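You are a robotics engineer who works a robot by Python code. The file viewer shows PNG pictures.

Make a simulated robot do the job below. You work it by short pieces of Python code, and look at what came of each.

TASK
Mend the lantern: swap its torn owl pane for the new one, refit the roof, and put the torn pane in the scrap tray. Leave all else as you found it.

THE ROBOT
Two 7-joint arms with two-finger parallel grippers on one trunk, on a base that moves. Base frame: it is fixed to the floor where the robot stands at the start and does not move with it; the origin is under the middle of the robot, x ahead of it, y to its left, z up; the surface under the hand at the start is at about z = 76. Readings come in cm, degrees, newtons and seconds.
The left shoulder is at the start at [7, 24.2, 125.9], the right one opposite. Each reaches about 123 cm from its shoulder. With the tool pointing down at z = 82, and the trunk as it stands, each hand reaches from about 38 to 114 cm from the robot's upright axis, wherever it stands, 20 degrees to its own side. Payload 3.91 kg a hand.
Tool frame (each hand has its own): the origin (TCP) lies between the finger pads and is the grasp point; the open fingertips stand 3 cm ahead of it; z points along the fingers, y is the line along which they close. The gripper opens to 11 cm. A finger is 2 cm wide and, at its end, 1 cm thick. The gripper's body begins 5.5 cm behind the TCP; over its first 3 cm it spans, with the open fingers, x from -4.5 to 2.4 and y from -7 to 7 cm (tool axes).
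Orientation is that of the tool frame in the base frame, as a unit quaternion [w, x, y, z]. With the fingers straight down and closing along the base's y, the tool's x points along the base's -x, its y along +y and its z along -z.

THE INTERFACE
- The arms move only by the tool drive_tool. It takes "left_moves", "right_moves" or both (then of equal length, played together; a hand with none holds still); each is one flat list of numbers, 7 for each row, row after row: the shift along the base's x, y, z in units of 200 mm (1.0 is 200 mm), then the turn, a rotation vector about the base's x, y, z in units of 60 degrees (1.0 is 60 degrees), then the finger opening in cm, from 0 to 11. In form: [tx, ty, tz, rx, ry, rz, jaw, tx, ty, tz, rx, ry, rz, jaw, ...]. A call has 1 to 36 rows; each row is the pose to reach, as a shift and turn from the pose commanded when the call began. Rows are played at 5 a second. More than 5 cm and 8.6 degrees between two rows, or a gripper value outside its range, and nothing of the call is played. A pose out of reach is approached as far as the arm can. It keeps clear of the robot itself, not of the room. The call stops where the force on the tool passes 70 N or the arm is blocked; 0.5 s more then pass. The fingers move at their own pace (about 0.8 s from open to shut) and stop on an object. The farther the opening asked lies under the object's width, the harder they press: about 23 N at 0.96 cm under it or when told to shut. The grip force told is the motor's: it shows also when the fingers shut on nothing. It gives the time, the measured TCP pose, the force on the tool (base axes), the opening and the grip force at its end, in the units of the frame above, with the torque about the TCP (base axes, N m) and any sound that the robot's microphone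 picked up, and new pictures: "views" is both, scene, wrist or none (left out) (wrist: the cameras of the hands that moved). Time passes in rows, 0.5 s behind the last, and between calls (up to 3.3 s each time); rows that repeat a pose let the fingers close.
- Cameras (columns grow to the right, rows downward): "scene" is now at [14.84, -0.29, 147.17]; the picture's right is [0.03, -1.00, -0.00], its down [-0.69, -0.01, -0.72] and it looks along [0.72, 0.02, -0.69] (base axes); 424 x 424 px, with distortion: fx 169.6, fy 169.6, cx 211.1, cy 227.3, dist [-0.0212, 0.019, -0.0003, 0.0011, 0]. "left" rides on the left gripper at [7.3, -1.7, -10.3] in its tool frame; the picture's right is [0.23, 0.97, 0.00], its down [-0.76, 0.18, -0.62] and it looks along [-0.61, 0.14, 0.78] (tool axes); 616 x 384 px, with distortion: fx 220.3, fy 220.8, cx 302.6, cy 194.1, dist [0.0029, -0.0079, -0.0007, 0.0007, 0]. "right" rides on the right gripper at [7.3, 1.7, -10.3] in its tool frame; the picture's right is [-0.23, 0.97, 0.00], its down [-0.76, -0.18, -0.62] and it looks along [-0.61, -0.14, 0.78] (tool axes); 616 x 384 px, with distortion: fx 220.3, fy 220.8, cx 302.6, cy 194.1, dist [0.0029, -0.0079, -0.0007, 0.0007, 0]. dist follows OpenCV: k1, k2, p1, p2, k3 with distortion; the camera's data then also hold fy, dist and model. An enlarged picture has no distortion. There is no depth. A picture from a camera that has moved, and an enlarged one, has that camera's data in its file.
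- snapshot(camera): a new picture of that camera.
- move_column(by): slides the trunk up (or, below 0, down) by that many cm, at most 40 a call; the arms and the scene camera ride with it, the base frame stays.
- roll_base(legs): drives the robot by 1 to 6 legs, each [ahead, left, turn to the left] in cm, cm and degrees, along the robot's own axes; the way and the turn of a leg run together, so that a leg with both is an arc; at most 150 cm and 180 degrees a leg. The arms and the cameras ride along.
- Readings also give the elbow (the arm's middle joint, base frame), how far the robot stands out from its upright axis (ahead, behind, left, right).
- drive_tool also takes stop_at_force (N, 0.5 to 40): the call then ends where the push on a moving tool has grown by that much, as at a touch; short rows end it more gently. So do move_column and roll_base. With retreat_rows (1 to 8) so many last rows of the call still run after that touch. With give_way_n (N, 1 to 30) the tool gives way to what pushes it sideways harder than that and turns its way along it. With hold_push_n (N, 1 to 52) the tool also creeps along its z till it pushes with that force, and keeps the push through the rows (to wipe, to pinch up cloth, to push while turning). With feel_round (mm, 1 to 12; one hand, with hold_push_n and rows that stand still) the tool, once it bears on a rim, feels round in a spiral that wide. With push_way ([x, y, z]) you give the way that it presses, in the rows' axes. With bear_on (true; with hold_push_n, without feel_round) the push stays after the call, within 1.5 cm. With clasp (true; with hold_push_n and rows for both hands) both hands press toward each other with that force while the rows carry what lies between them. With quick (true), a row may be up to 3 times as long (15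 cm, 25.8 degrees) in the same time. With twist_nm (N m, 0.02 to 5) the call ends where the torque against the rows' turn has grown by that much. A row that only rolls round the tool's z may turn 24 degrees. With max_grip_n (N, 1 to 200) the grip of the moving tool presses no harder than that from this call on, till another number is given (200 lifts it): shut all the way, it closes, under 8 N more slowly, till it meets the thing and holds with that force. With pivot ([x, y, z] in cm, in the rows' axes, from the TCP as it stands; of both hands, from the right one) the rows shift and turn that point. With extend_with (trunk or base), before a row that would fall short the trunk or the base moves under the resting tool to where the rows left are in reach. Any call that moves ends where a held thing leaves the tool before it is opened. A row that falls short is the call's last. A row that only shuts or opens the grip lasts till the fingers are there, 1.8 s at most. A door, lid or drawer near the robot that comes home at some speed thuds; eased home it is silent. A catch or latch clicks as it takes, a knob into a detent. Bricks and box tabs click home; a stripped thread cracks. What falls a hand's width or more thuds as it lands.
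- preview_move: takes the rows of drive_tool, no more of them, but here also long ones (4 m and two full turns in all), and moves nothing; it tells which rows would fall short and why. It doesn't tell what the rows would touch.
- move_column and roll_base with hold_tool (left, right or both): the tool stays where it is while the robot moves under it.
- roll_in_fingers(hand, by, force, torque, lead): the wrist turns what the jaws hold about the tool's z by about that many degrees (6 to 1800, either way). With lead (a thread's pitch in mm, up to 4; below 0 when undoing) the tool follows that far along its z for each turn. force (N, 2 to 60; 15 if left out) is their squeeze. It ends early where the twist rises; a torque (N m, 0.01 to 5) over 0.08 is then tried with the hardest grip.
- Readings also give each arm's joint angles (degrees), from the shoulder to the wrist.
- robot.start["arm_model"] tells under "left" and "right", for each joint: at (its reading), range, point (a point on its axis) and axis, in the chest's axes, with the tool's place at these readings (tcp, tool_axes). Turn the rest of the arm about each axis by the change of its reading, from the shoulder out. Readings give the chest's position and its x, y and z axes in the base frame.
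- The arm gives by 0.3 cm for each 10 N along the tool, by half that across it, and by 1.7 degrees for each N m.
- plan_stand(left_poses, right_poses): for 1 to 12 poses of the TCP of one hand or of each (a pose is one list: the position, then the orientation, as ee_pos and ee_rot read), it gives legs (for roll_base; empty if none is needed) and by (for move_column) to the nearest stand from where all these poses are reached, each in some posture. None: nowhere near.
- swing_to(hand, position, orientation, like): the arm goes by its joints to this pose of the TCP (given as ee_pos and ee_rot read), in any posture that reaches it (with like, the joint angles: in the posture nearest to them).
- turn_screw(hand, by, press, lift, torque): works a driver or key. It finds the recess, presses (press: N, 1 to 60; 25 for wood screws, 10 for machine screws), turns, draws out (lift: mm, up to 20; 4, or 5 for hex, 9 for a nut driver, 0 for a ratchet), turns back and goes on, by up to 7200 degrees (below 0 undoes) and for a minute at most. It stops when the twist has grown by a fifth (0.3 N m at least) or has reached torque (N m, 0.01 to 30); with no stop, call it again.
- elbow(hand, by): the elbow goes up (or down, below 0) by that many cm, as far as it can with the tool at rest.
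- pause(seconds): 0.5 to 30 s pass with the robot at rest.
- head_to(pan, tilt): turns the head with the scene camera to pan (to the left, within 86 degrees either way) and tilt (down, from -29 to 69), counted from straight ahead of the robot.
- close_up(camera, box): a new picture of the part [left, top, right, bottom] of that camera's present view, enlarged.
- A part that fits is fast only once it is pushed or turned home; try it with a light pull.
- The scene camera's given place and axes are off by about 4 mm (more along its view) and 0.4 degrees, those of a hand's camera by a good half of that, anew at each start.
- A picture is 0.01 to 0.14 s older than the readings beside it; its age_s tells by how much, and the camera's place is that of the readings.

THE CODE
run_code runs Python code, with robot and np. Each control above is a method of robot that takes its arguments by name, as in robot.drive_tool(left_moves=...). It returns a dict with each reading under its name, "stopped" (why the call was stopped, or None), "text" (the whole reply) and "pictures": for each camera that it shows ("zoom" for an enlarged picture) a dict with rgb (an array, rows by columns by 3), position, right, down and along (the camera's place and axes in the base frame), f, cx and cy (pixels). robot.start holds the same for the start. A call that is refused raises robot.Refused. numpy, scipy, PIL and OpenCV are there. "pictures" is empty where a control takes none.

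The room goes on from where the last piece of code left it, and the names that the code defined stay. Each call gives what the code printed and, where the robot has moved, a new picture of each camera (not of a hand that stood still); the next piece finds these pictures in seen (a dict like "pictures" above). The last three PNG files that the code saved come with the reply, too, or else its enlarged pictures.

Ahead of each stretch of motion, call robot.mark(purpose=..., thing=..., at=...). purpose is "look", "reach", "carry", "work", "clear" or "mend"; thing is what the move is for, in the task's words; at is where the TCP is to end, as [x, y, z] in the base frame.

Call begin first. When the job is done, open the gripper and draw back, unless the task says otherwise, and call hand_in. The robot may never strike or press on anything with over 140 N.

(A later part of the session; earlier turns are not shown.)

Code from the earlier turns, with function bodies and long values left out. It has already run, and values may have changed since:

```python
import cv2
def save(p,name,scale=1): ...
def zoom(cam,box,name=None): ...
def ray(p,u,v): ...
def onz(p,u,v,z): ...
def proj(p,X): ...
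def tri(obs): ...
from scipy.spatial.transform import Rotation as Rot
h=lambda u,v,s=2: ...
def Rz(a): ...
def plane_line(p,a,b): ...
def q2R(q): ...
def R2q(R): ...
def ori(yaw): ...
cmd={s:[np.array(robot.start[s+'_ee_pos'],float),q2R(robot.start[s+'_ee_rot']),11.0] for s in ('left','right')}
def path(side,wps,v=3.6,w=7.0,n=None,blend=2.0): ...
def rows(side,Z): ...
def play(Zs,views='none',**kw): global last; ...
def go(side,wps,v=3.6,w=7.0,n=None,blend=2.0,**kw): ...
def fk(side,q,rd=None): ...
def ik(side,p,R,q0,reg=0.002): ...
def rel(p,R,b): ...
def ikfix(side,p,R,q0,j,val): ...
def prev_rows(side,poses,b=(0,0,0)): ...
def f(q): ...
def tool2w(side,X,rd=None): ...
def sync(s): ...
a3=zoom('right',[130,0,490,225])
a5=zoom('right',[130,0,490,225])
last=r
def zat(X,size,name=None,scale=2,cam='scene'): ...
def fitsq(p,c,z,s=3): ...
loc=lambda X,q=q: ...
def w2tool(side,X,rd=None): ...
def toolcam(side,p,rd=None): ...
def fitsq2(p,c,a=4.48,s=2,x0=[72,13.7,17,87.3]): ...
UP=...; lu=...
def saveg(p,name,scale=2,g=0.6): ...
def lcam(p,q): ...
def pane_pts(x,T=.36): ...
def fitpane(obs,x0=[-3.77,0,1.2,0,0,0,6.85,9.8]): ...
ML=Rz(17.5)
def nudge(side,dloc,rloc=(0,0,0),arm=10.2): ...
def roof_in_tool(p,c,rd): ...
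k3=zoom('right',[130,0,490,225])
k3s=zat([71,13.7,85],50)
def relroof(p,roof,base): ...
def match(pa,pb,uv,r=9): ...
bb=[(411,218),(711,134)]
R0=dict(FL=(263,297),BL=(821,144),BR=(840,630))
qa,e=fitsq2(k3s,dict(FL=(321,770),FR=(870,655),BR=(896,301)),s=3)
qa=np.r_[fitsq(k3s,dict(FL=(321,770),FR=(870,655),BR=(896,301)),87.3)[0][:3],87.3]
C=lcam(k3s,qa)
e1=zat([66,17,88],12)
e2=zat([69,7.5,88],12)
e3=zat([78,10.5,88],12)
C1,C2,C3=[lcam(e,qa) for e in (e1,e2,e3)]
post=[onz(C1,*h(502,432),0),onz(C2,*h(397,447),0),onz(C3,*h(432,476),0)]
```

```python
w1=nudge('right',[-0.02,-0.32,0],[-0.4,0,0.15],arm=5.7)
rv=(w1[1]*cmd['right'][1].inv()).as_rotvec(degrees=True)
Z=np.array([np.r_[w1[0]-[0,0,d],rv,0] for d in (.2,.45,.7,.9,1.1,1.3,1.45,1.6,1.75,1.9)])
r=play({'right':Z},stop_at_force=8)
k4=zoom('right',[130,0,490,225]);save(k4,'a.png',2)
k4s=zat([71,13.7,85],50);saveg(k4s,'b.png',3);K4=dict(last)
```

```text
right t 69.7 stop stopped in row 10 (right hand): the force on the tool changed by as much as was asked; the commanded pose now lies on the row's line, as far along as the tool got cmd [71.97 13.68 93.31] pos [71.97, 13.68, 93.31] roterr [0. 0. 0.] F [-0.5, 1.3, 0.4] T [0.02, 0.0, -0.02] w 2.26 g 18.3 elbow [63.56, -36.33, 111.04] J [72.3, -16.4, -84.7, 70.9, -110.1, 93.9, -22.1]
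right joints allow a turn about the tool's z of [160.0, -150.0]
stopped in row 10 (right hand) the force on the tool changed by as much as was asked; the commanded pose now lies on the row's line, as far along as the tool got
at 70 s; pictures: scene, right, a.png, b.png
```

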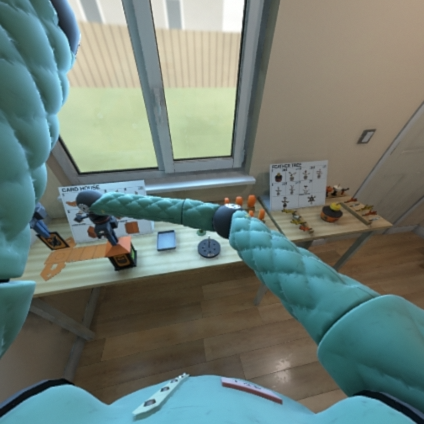

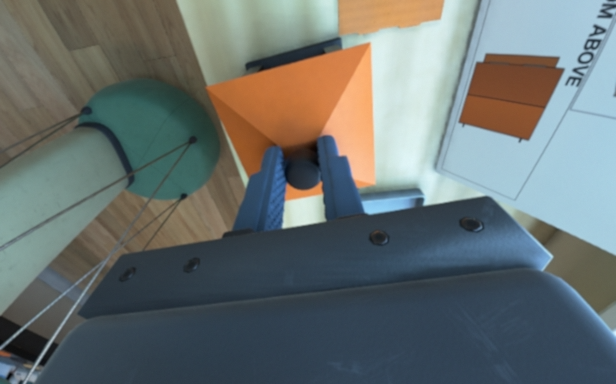

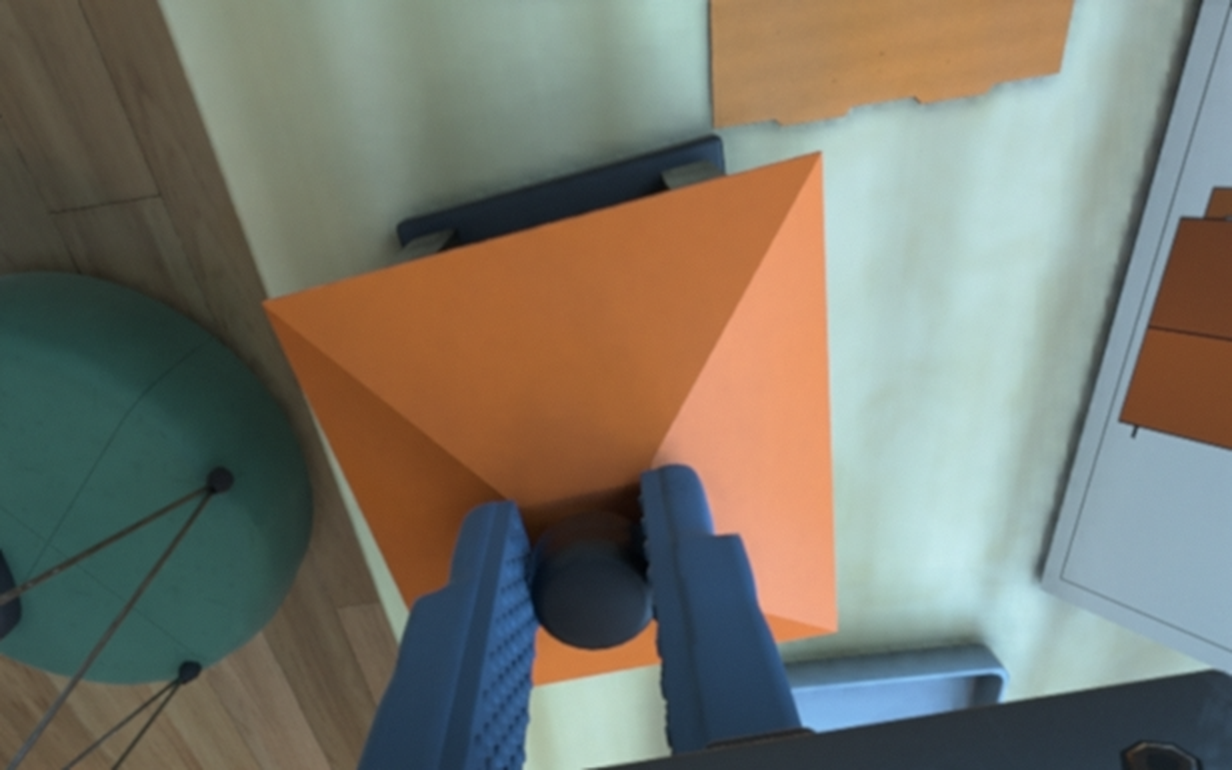

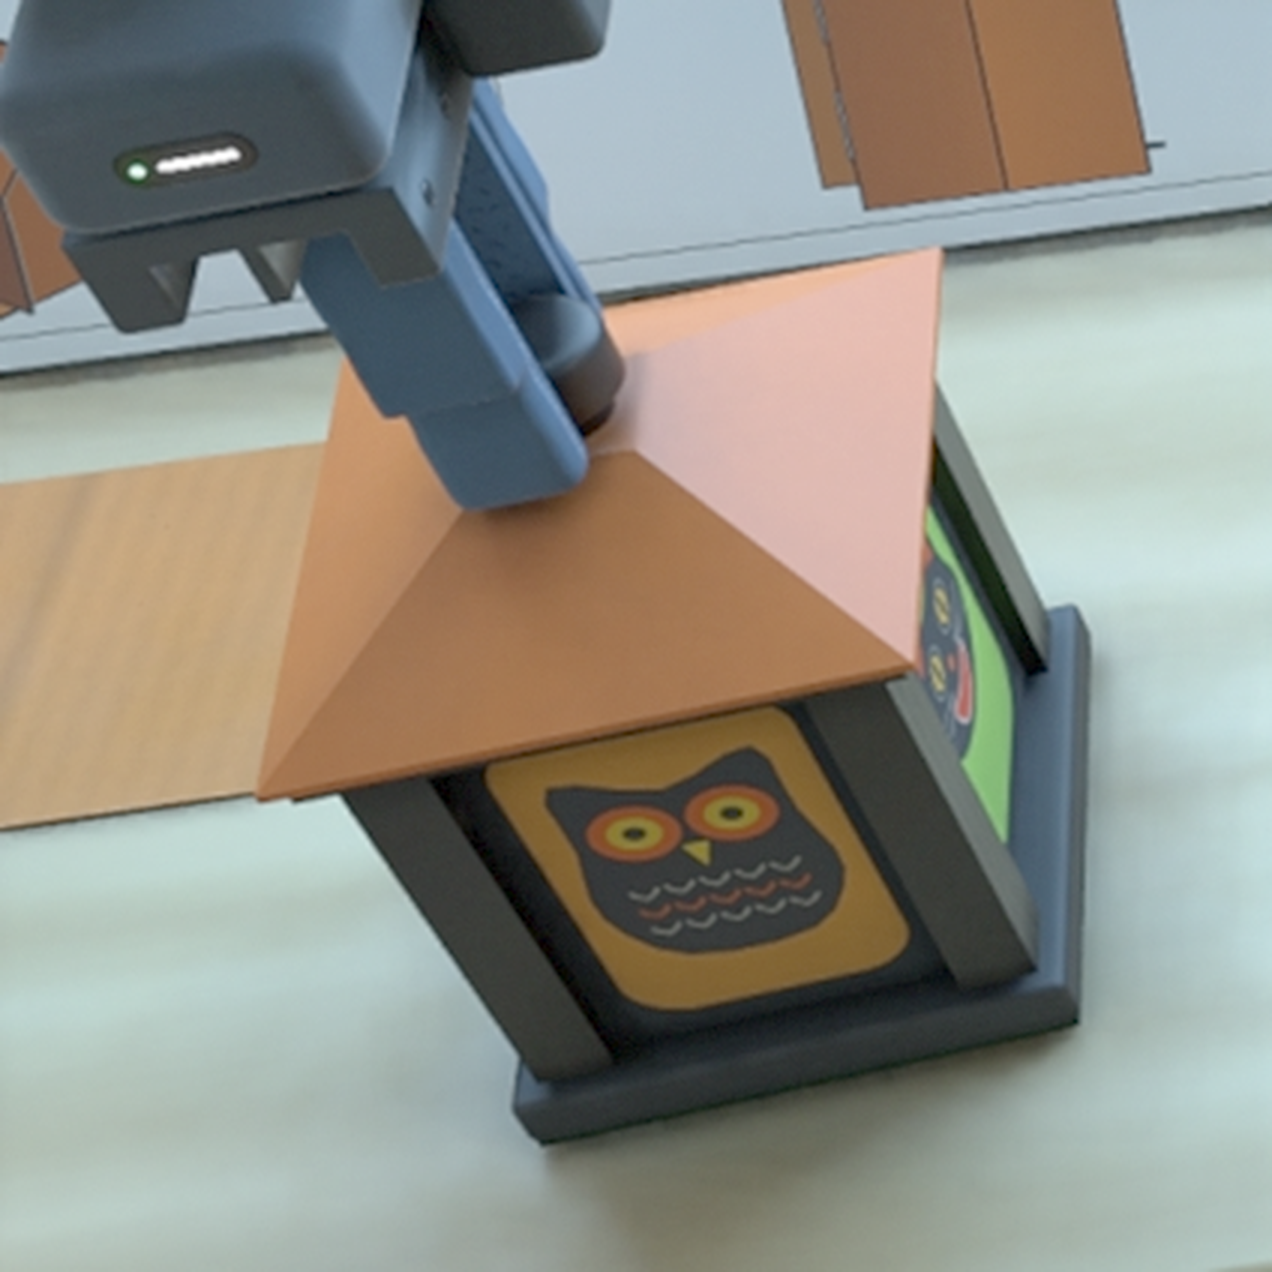

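```python
print(K4['text'])
b0=[(399.5,223.25),(718.75,134.25)]
def match2(pa,pb,uv,r=12,s=48):
    A=cv2.resize(pa['rgb'],None,fx=8,fy=8,interpolation=cv2.INTER_CUBIC);B=cv2.resize(pb['rgb'],None,fx=8,fy=8,interpolation=cv2.INTER_CUBIC)
    u,v=int(uv[0]*4),int(uv[1]*4);R=r*4;Sr=R+s
    m=cv2.matchTemplate(B[v-Sr:v+Sr,u-Sr:u+Sr],A[v-R:v+R,u-R:u+R],cv2.TM_CCOEFF_NORMED);_,mx,_,l=cv2.minMaxLoc(m)
    return (uv[0]+(l[0]-s)/4,uv[1]+(l[1]-s)/4)
def seat(p):
    b=[match2(a3,p,uv) for uv in b0];ro={k:match2(a3,p,uv,16) for k,uv in R0.items()}
    print(b,ro);print(relroof(p,ro,b))
seat(a3);seat(k4)
C=lcam(k4s,qa)
for z in (.3,.4,.5): print(z,[onz(C,*h(*uv,3),z) for uv in [(256,796),(914,668),(940,247)]])
```

```text
time: 69.7
left_ee_pos: [68.07, 36.04, 101.04]
left_ee_rot: [-0.001, 0.593, 0.806, 0.0]
left_wrist_force: [-0.2, -0.1, -0.5]
left_ft_torque: [-0.01, -0.01, -0.02]
left_width: 0.32
left_grasp_force: 14.3
left_joint angles: [122.7, 1.2, 127.9, 108.9, 63.3, 47.4, 19.4]
left_elbow: [61.78, -2.41, 153.4]
right_ee_pos: [71.97, 13.68, 93.31]
right_ee_rot: [0.001, 0.591, 0.807, -0.001]
right_wrist_force: [-0.5, 1.3, 0.4]
right_ft_torque: [0.02, 0.0, -0.02]
right_width: 2.26
right_grasp_force: 18.3
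right_joint angles: [72.3, -16.4, -84.7, 70.9, -110.1, 93.9, -22.1]
right_elbow: [63.56, -36.33, 111.04]
right joints allow a turn about the tool's z of: [160.0, -150.0]
trunk travel left (down, up): [-70.6, 23.4]
robot x, y, heading: [8.01, -30.42, -0.5]
stands out: [69.8, 27.0, 76.0, 32.1]
chest position: [9.36, -29.65, 126.08]
chest axes: [[0.9999, -0.0066, -0.0102], [0.0066, 1.0, -0.0049], [0.0102, 0.0049, 0.9999]]
head pan, tilt: [1.4, 43.0]
stopped in row 10 (right hand): the force on the tool changed by as much as was asked; the commanded pose now lies on the row's line, as far along as the tool got
[(399.5, 223.25), (718.75, 134.25)] {'FL': (263.0, 297.0), 'BL': (821.0, 144.0), 'BR': (840.0, 630.0)}
(array([71.97, 13.8 , 17.36, 87.9 ]), array([-0.05, -0.12, 10.2 ]), np.float64(0.14381561266795373), np.float64(9.656158873143683))
[(398.75, 221.0), (717.25, 134.75)] {'FL': (264.5, 302.75), 'BL': (822.25, 151.5), 'BR': (837.75, 631.25)}
(array([72.02, 13.6 , 17.54, 88.04]), array([ 0.  , -0.17, 10.34]), np.float64(0.41477852102288537), np.float64(9.660141588877464))
0.3 [array([-5.03,  5.3 ,  0.3 ]), array([-5.27, -5.33,  0.3 ]), array([ 5.37, -5.31,  0.3 ])]
0.4 [array([-5.12,  5.25,  0.4 ]), array([-5.36, -5.37,  0.4 ]), array([ 5.26, -5.34,  0.4 ])]
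0.5 [array([-5.21,  5.2 ,  0.5 ]), array([-5.45, -5.41,  0.5 ]), array([ 5.15, -5.38,  0.5 ])]
at 70 s; pictures: none, as the robot has not moved
```

```python
robot.mark(purpose='work',thing='lantern roof',at=[71.97,13.68,93.1])
p=cmd['right'][0].copy()
r=play({'right':np.array([np.r_[p,0,0,0,0]]*6)},hold_push_n=15)
print(r['text'][-400:])
k5=zoom('right',[130,0,490,225]);save(k5,'a.png',2);seat(k5)
k5s=zat([71,13.7,85],50);saveg(k5s,'b.png',3);K5=dict(last)
```

```text
right t 71.1 stop None cmd [71.97 13.68 93.31] pos [71.97, 13.8, 93.12] roterr [ 0.09 -0.07  0.  ] F [-3.6, 1.1, 13.4] T [-0.01, 0.03, -0.06] w 2.26 g 18.2 elbow [63.17, -36.09, 110.98] J [72.2, -16.5, -84.8, 70.6, -110.2, 93.6, -22.3]
left_mean force [0.09, 0.01, 0.04]
right_mean force [-1.83, 3.14, 11.05]
right joints allow a turn about the tool's z of [160.0, -150.0]
heard snap
.6, -22.3]
right_elbow: [63.17, -36.09, 110.98]
right joints allow a turn about the tool's z of: [160.0, -150.0]
trunk travel left (down, up): [-70.6, 23.4]
robot x, y, heading: [8.0, -30.42, -0.5]
stands out: [69.8, 27.0, 76.0, 32.2]
chest position: [9.15, -29.9, 125.99]
chest axes: [[0.9999, -0.0066, -0.0088], [0.0065, 1.0, -0.0042], [0.0088, 0.0042, 1.0]]
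head pan, tilt: [1.4, 43.0]
heard: snap
[(399.75, 225.25), (718.75, 138.75)] {'FL': (264.75, 303.5), 'BL': (822.25, 153.75), 'BR': (838.25, 633.75)}
(array([71.97, 13.72, 17.48, 87.83]), array([-0.04, -0.14, 10.13]), np.float64(0.2744229732051693), np.float64(9.61693319096322))
at 71 s; pictures: scene, a.png, b.png
```

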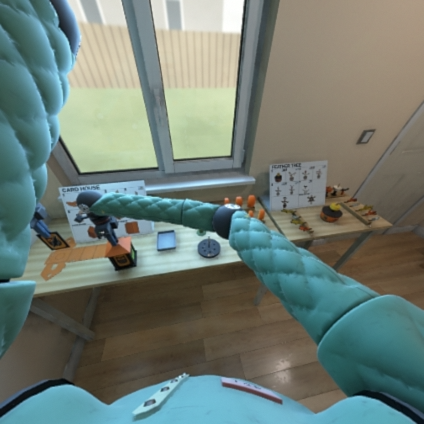

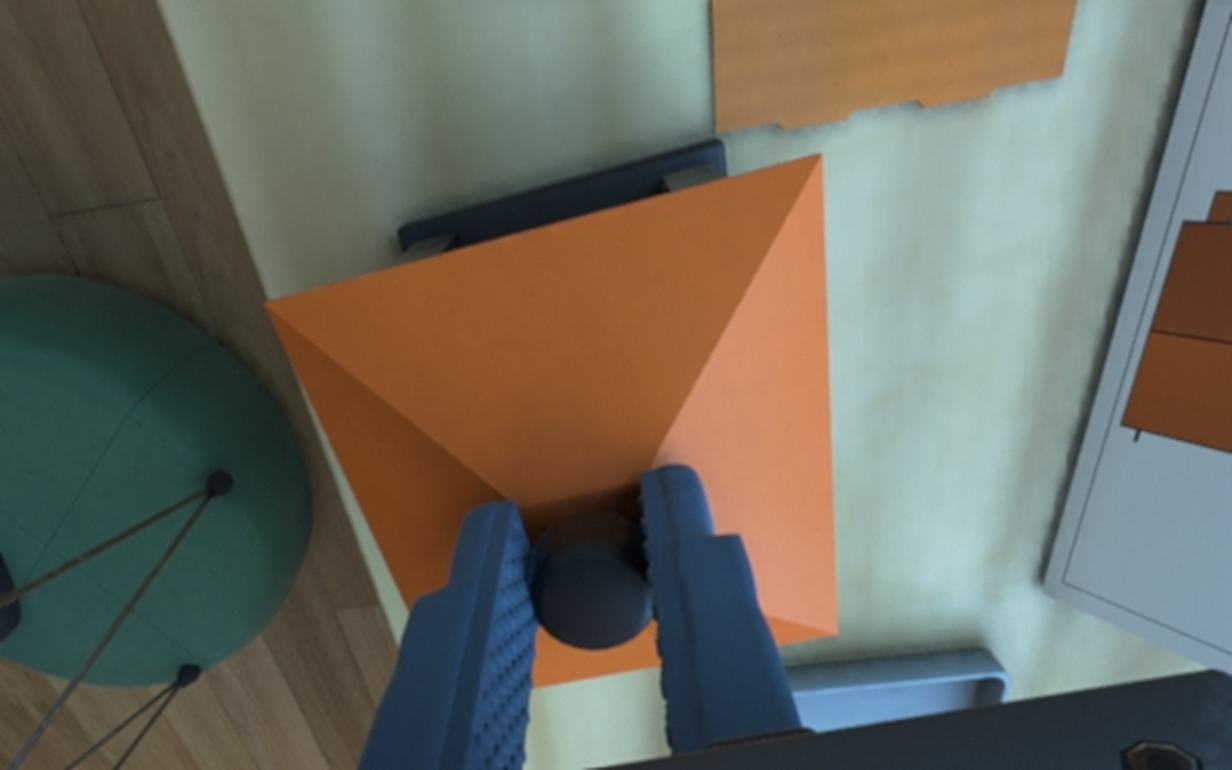

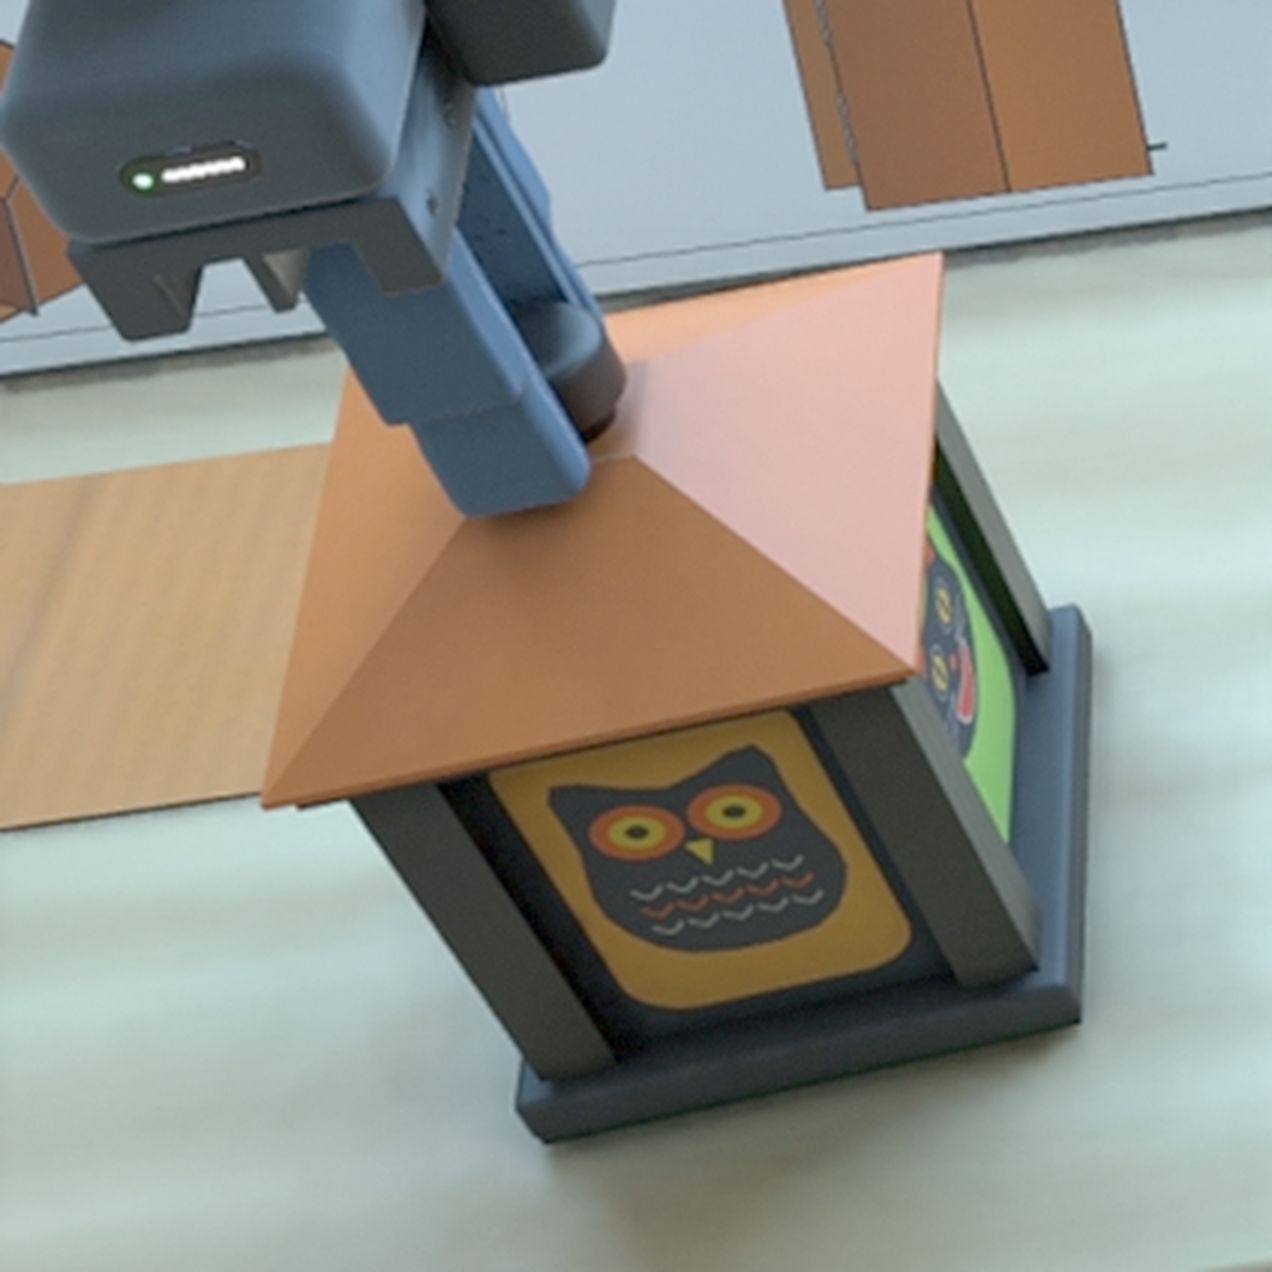

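```python
sync('right');p=cmd['right'][0].copy()
robot.mark(purpose='work',thing='lantern roof',at=[71.97,13.8,93.7])
r=play({'right':np.array([np.r_[p+[0,0,d],0,0,0,0] for d in (0,0,0,0,.15,.3,.45,.6)])},max_grip_n=1)
k6=zoom('right',[130,0,490,225]);save(k6,'a.png',2)
k6s=zat([71,13.7,85],50);saveg(k6s,'b.png',3)
```

```text
right t 72.9 stop None cmd [71.97 13.8  93.72] pos [72.1, 13.69, 93.09] roterr [0. 0. 0.] F [-3.4, 1.2, -1.9] T [0.01, 0.07, -0.01] w 2.38 g 2.1 elbow [63.44, -36.47, 110.98] J [72.2, -16.3, -84.8, 71.0, -110.1, 93.5, -22.1]
right joints allow a turn about the tool's z of [160.0, -150.0]
at 73 s; pictures: scene, a.png, b.png
```

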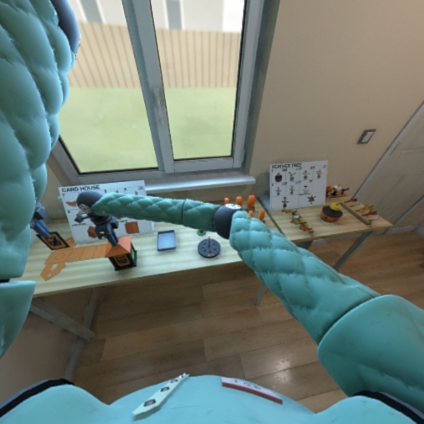

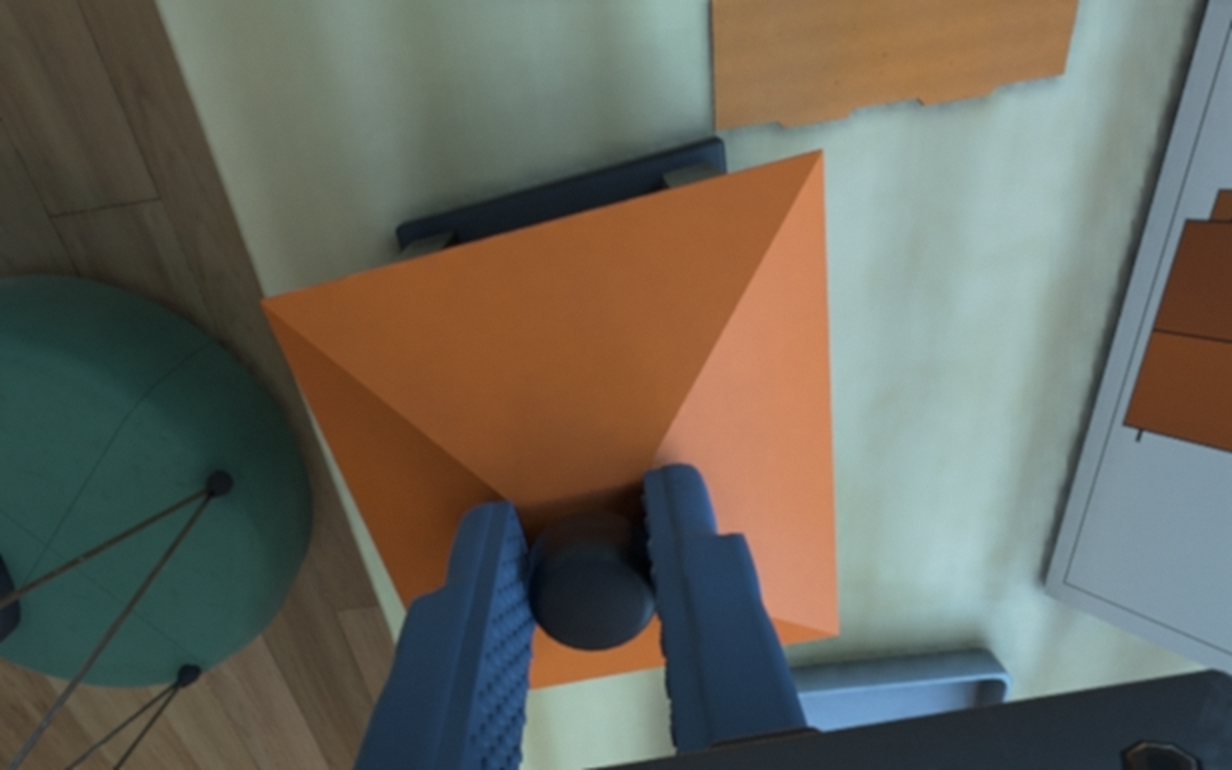

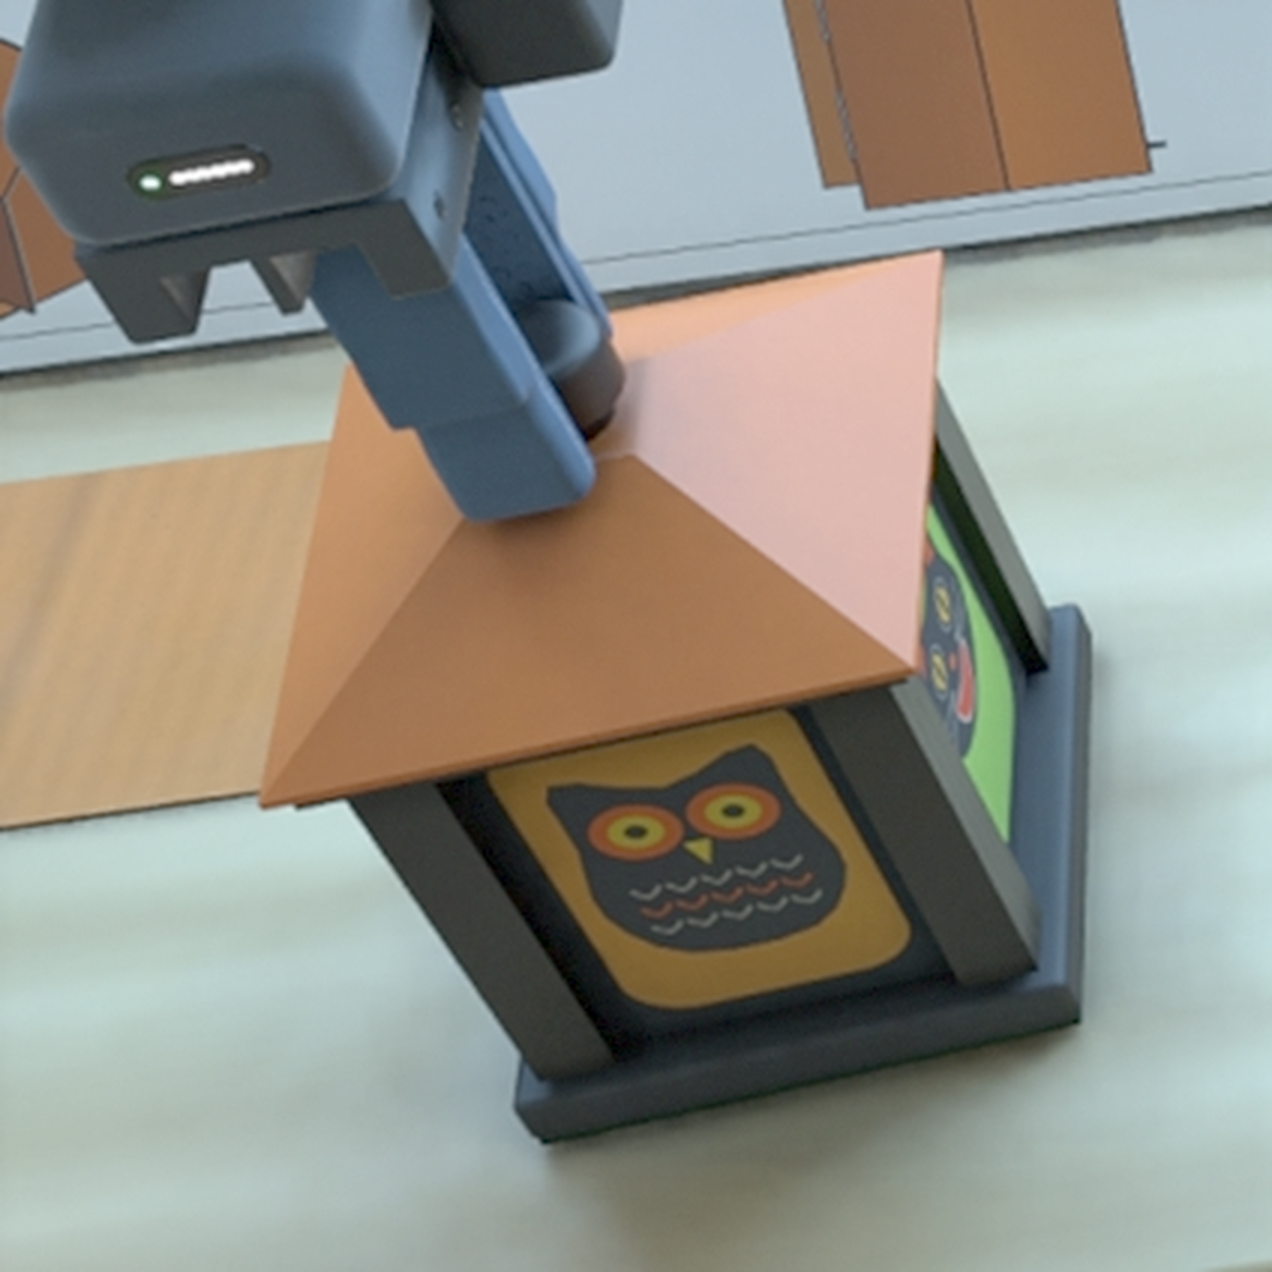

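```python
sync('right');p=cmd['right'][0].copy()
robot.mark(purpose='clear',thing='lantern roof',at=[76,-42,103])
r=go('right',[(None,None,5)],n=1,max_grip_n=20)
if r['right_width']>4:
    r=go('right',[(p+[0,0,5.5],None,5),([76,-42,103],None,9)],v=4.2,blend=4)
done1=zat([71,13.7,85],50);saveg(done1,'a.png',2,.8)
tr1=zat([85.5,-3.8,77],36,'b.png',3)
sync('left')
LAY=Rot.from_rotvec(Rz(11.5)[:,1]*-45,degrees=True)*ori(-78.5)
for dy in (16,19,22):
    poses=[([76,18,104],LAY),([82,-4.5+dy,96],LAY),([83.3,-4.3+dy,84],LAY),([77,-5.5+dy,93],LAY),([74,-5+dy,100],LAY)]
    print(dy,robot.preview_move(left_moves=prev_rows('left',poses))['text'])
```

```text
right t 74.3 stop None cmd [72.1  13.69 93.09] pos [72.13, 13.65, 93.13] roterr [-0.09  0.07 -0.  ] F [-0.9, -0.5, 0.3] T [0.01, 0.02, -0.02] w 4.97 g 0.1 elbow [63.44, -36.47, 110.98] J [72.3, -16.4, -84.9, 71.0, -110.1, 93.6, -22.1]
left_mean force [0.21, 0.28, -0.26]
right_mean force [-0.33, 0.4, 0.06]
right joints allow a turn about the tool's z of [160.0, -150.0]
right t 78.9 stop None cmd [ 76. -42. 103.] pos [75.73, -42.02, 102.92] roterr [-0.31 -0.62  0.09] F [-0.2, 0.0, -0.2] T [0.02, 0.0, -0.04] w 9.05 g 0.1 elbow [55.87, -87.93, 114.84] J [73.7, 41.2, -74.3, 116.6, -100.2, 99.6, -35.3]
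right joints allow a turn about the tool's z of [210.0, -130.0]
16 every row is in reach
19 every row is in reach
22 every row is in reach
at 79 s; pictures: scene, right, a.png, b.png
```

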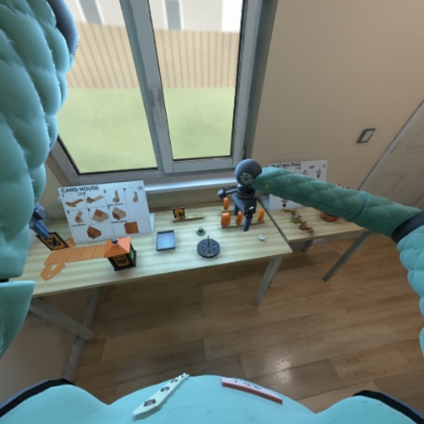

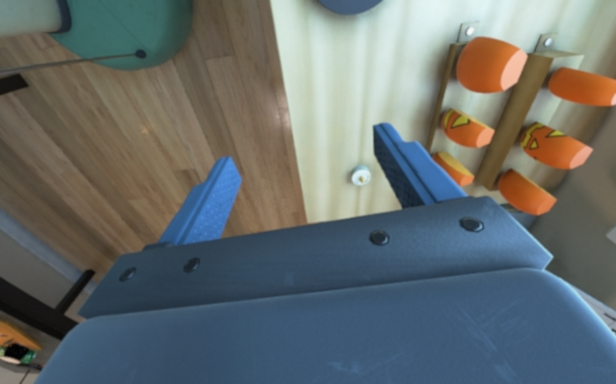

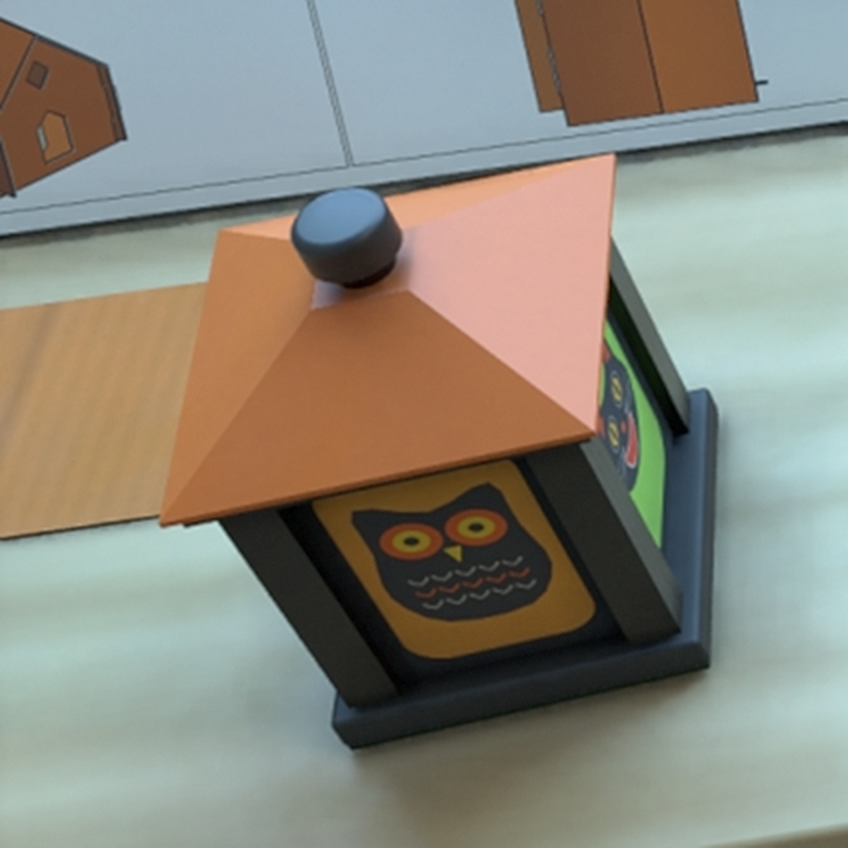

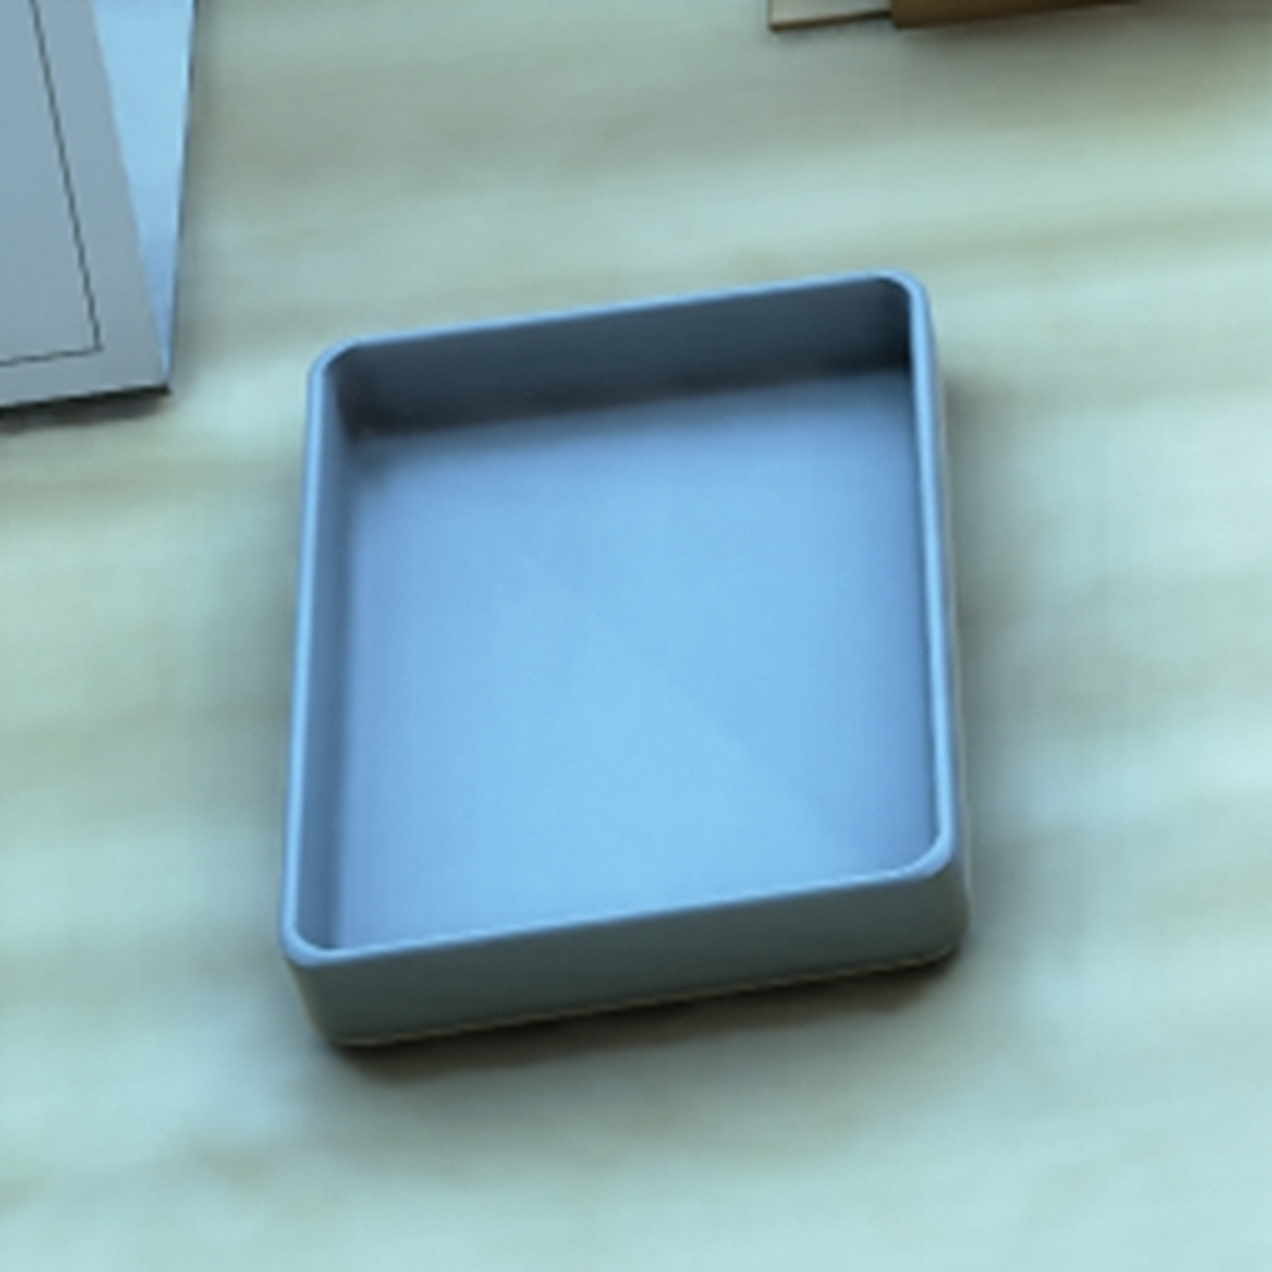

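```python
MT=Rz(11.5)
E={n:MT.T@onz(tr1,*h(*uv,3),78.1) for n,uv in dict(b=(612,313),f=(612,913),l=(312,650),r=(924,570),l1=(321,400),l2=(301,910)).items()};print(E)
print('floor line',[MT.T@onz(tr1,*h(630,402,3),z) for z in (76.1,76.3,76.5)])
TC=MT@np.array([(E['b'][0]+E['f'][0])/2,(E['l'][1]+E['r'][1])/2,0]);print(TC)
tl=toolcam('left',lu,UP)
print('pane near edge',onz(tl,*h(624,283),11.0),onz(tl,*h(644,430),1.4))
edge=TC+MT@[5.2,0,0]+[0,0,76.55]
TT=edge-LAY.apply([0,0,11.0]);print(TT)
robot.mark(purpose='carry',thing='torn owl pane',at=[float(x) for x in TT])
r=go('left',[([76,17,104],LAY,None)])
if not r['stopped']:
    r=robot.roll_base(legs=[[0,-17,0]]);last=r;print(r['stopped'],r['robot x, y, heading'],r['left_ee_pos'])
    sync('left');sync('right')
    Z=path('left',[(TT+[-2,0,13],LAY,None),(TT+[0,0,3],LAY,None)],v=3.2,blend=4)
    t=robot.preview_move(left_moves=rows('left',Z))['text'];print(t)
    if t.startswith('every') and not r['stopped']:
        r=play({'left':Z})
        m1=zoom('left',[130,0,490,225]);save(m1,'a.png',2)
        m1s=zat([84,-3.8,80],50,'b.png',2);M1=dict(last)
```

```text
{'b': array([ 89.64, -20.69,  78.1 ]), 'f': array([ 76.67, -20.84,  78.1 ]), 'l': array([ 82.89, -16.18,  78.1 ]), 'r': array([ 82.88, -25.6 ,  78.1 ]), 'l1': array([ 88.45, -16.06,  78.1 ]), 'l2': array([ 77.57, -16.26,  78.1 ])}
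floor line [array([ 89.55, -20.62,  76.1 ]), array([ 89.35, -20.66,  76.3 ]), array([ 89.14, -20.69,  76.5 ])]
[85.65 -3.89  0.  ]
pane near edge [ 3.23 -0.03 11.  ] [3.04 0.02 1.4 ]
[83.12 -4.41 84.33]
left t 81.8 stop None cmd [ 76.  17. 104.] pos [75.92, 17.26, 104.0] roterr [-0.07 -0.15  0.15] F [-0.7, -0.4, -0.5] T [0.03, 0.01, -0.02] w 0.32 g 14.4 elbow [59.23, -19.07, 155.07] J [126.0, -16.1, 139.0, 129.1, 141.1, 53.4, -34.5]
left joints allow a turn about the tool's z of [10.0, -210.0]
None [7.46, -47.5, -0.7] [75.86, 0.03, 103.78]
every row is in reach
left t 85.7 stop None cmd [83.12 -4.41 87.33] pos [83.46, -4.42, 87.47] roterr [ 0.14 -0.13  0.06] F [-0.7, 0.2, -0.2] T [0.01, -0.02, -0.02] w 0.32 g 14.1 elbow [65.19, -38.79, 139.73] J [108.7, -18.3, 144.0, 115.9, 157.6, 51.0, -36.1]
left joints allow a turn about the tool's z of [10.0, -210.0]
at 86 s; pictures: scene, right, left, a.png, b.png
```

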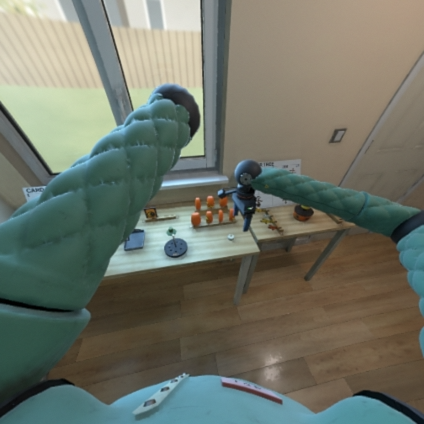

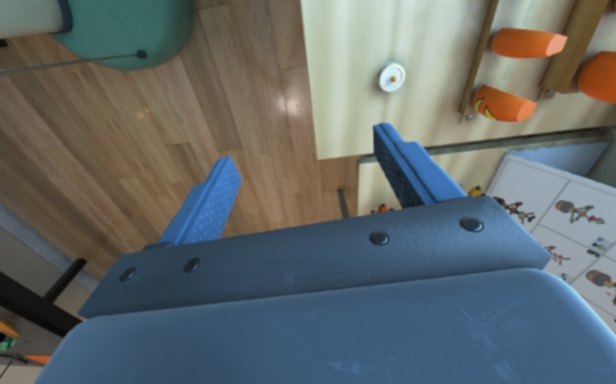

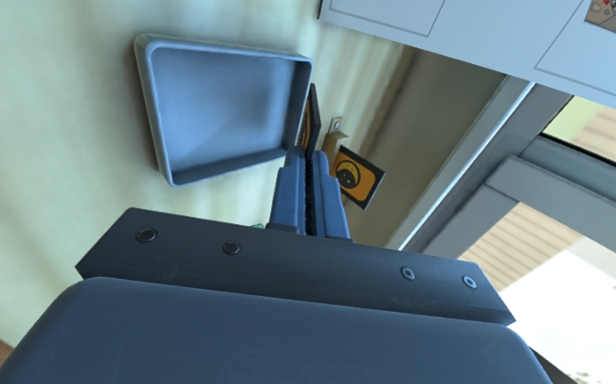

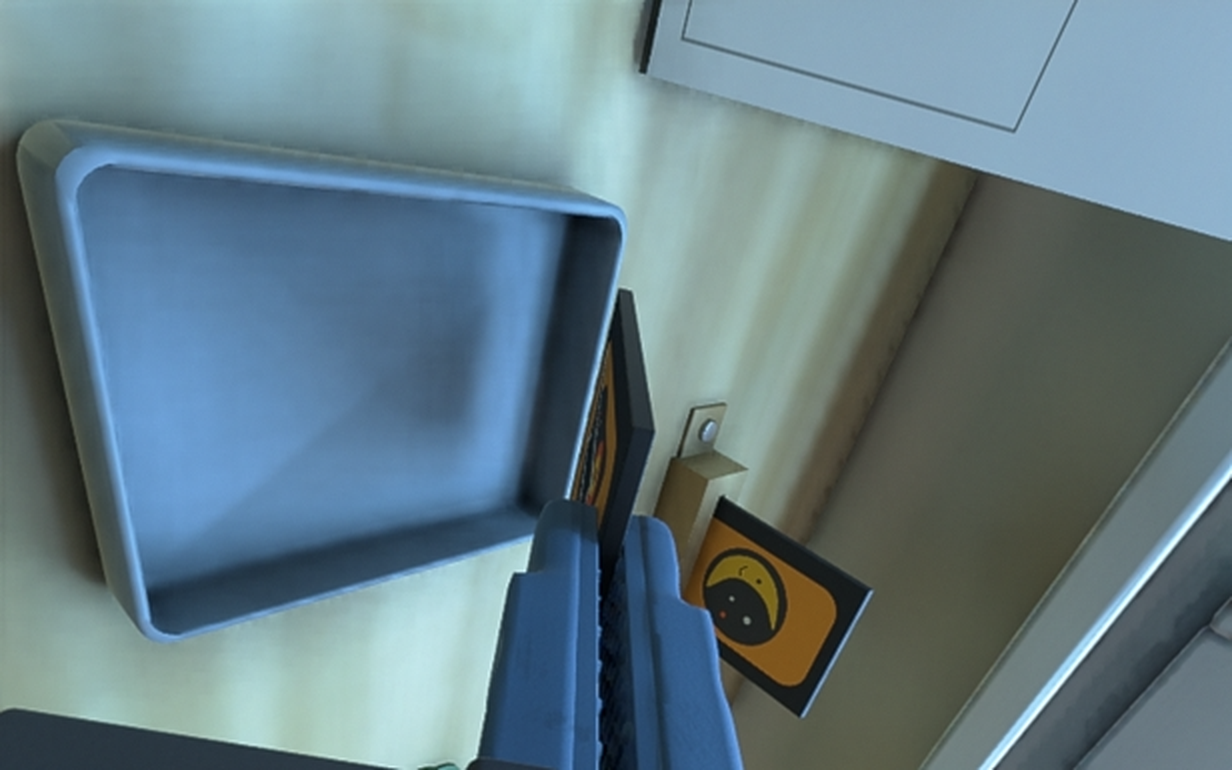

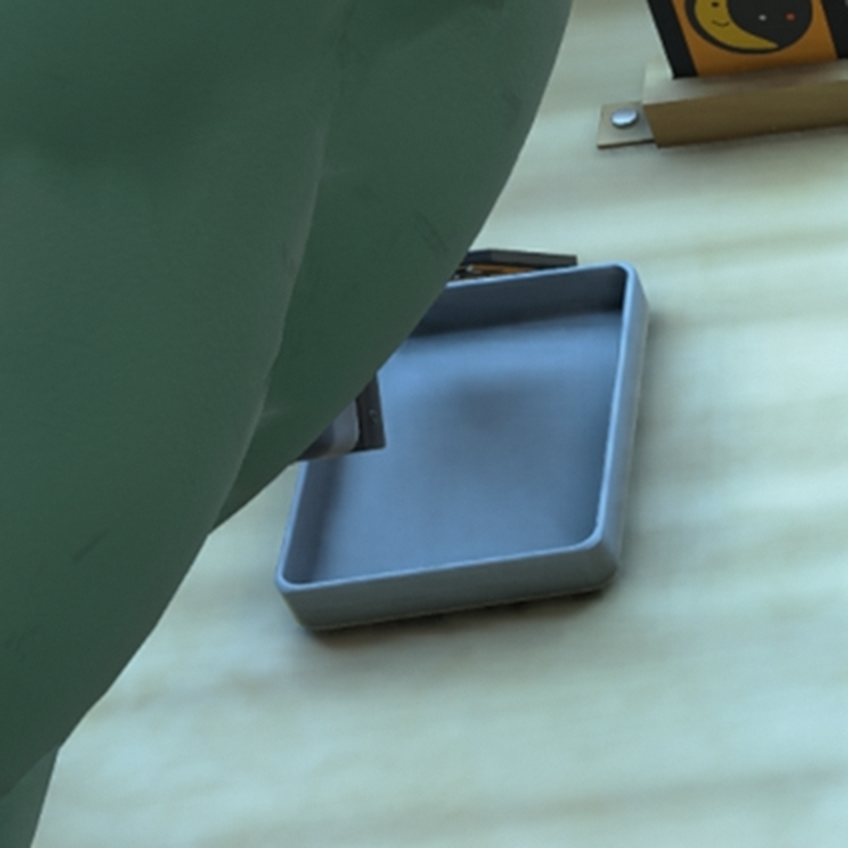

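```python
tloc=lambda X: MT.T@(np.array(X)-TC)
Eh={n:tloc(onz(m1,*h(*uv),78.3)) for n,uv in dict(b=(609,300),l=(350,190),f=(108,400),r=(350,583)).items()};print(Eh)
tl=toolcam('left',m1);pe=onz(tl,*h(626,290),11.0);print(pe)
ed=tloc(tool2w('left',[pe[0]-3.42,0,11.0]));print('edge',ed)
du=(Eh['b'][0]-1.2)-ed[0];dv=(Eh['l'][1]+Eh['r'][1])/2-ed[1];print(du,dv)
sync('left');p=cmd['left'][0].copy()
if abs(du)<1 and abs(dv)<1:
    sh=MT@[du,dv,0]
    ds=[.4,.9,1.4,1.9,2.3,2.6,2.8,2.95,3.1,3.25,3.4]
    Z=np.array([np.r_[p+sh*min(1,(i+1)/3)-[0,0,d],0,0,0,0] for i,d in enumerate(ds)])
    r=play({'left':Z},stop_at_force=2)
    m2=zoom('left',[130,0,490,225]);save(m2,'a.png',2)
    m2s=zat([84,-3.8,80],50,'b.png',2)
```

```text
{'b': array([ 6.6 ,  2.26, 78.3 ]), 'l': array([-1.76,  4.28, 78.3 ]), 'f': array([-6.63,  0.46, 78.3 ]), 'r': array([-1.44, -5.18, 78.3 ])}
[ 3.02 -0.01 11.  ]
edge [ 5.55 -0.45 79.71]
-0.15266688823752972 0.004946803868639216
left t 88.5 stop stopped in row 11 (left hand): the force on the tool changed by as much as was asked; the commanded pose now lies on the row's line, as far along as the tool got cmd [83.01 -4.74 84.37] pos [83.01, -4.74, 84.37] roterr [0. 0. 0.] F [-0.4, 0.5, 0.7] T [-0.01, -0.03, 0.02] w 0.32 g 14.5 elbow [65.9, -38.74, 136.95] J [105.4, -18.2, 144.1, 114.5, 160.3, 51.9, -37.0]
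left joints allow a turn about the tool's z of [10.0, -210.0]
stopped in row 11 (left hand) the force on the tool changed by as much as was asked; the commanded pose now lies on the row's line, as far along as the tool got
at 89 s; pictures: scene, left, a.png, b.png
```

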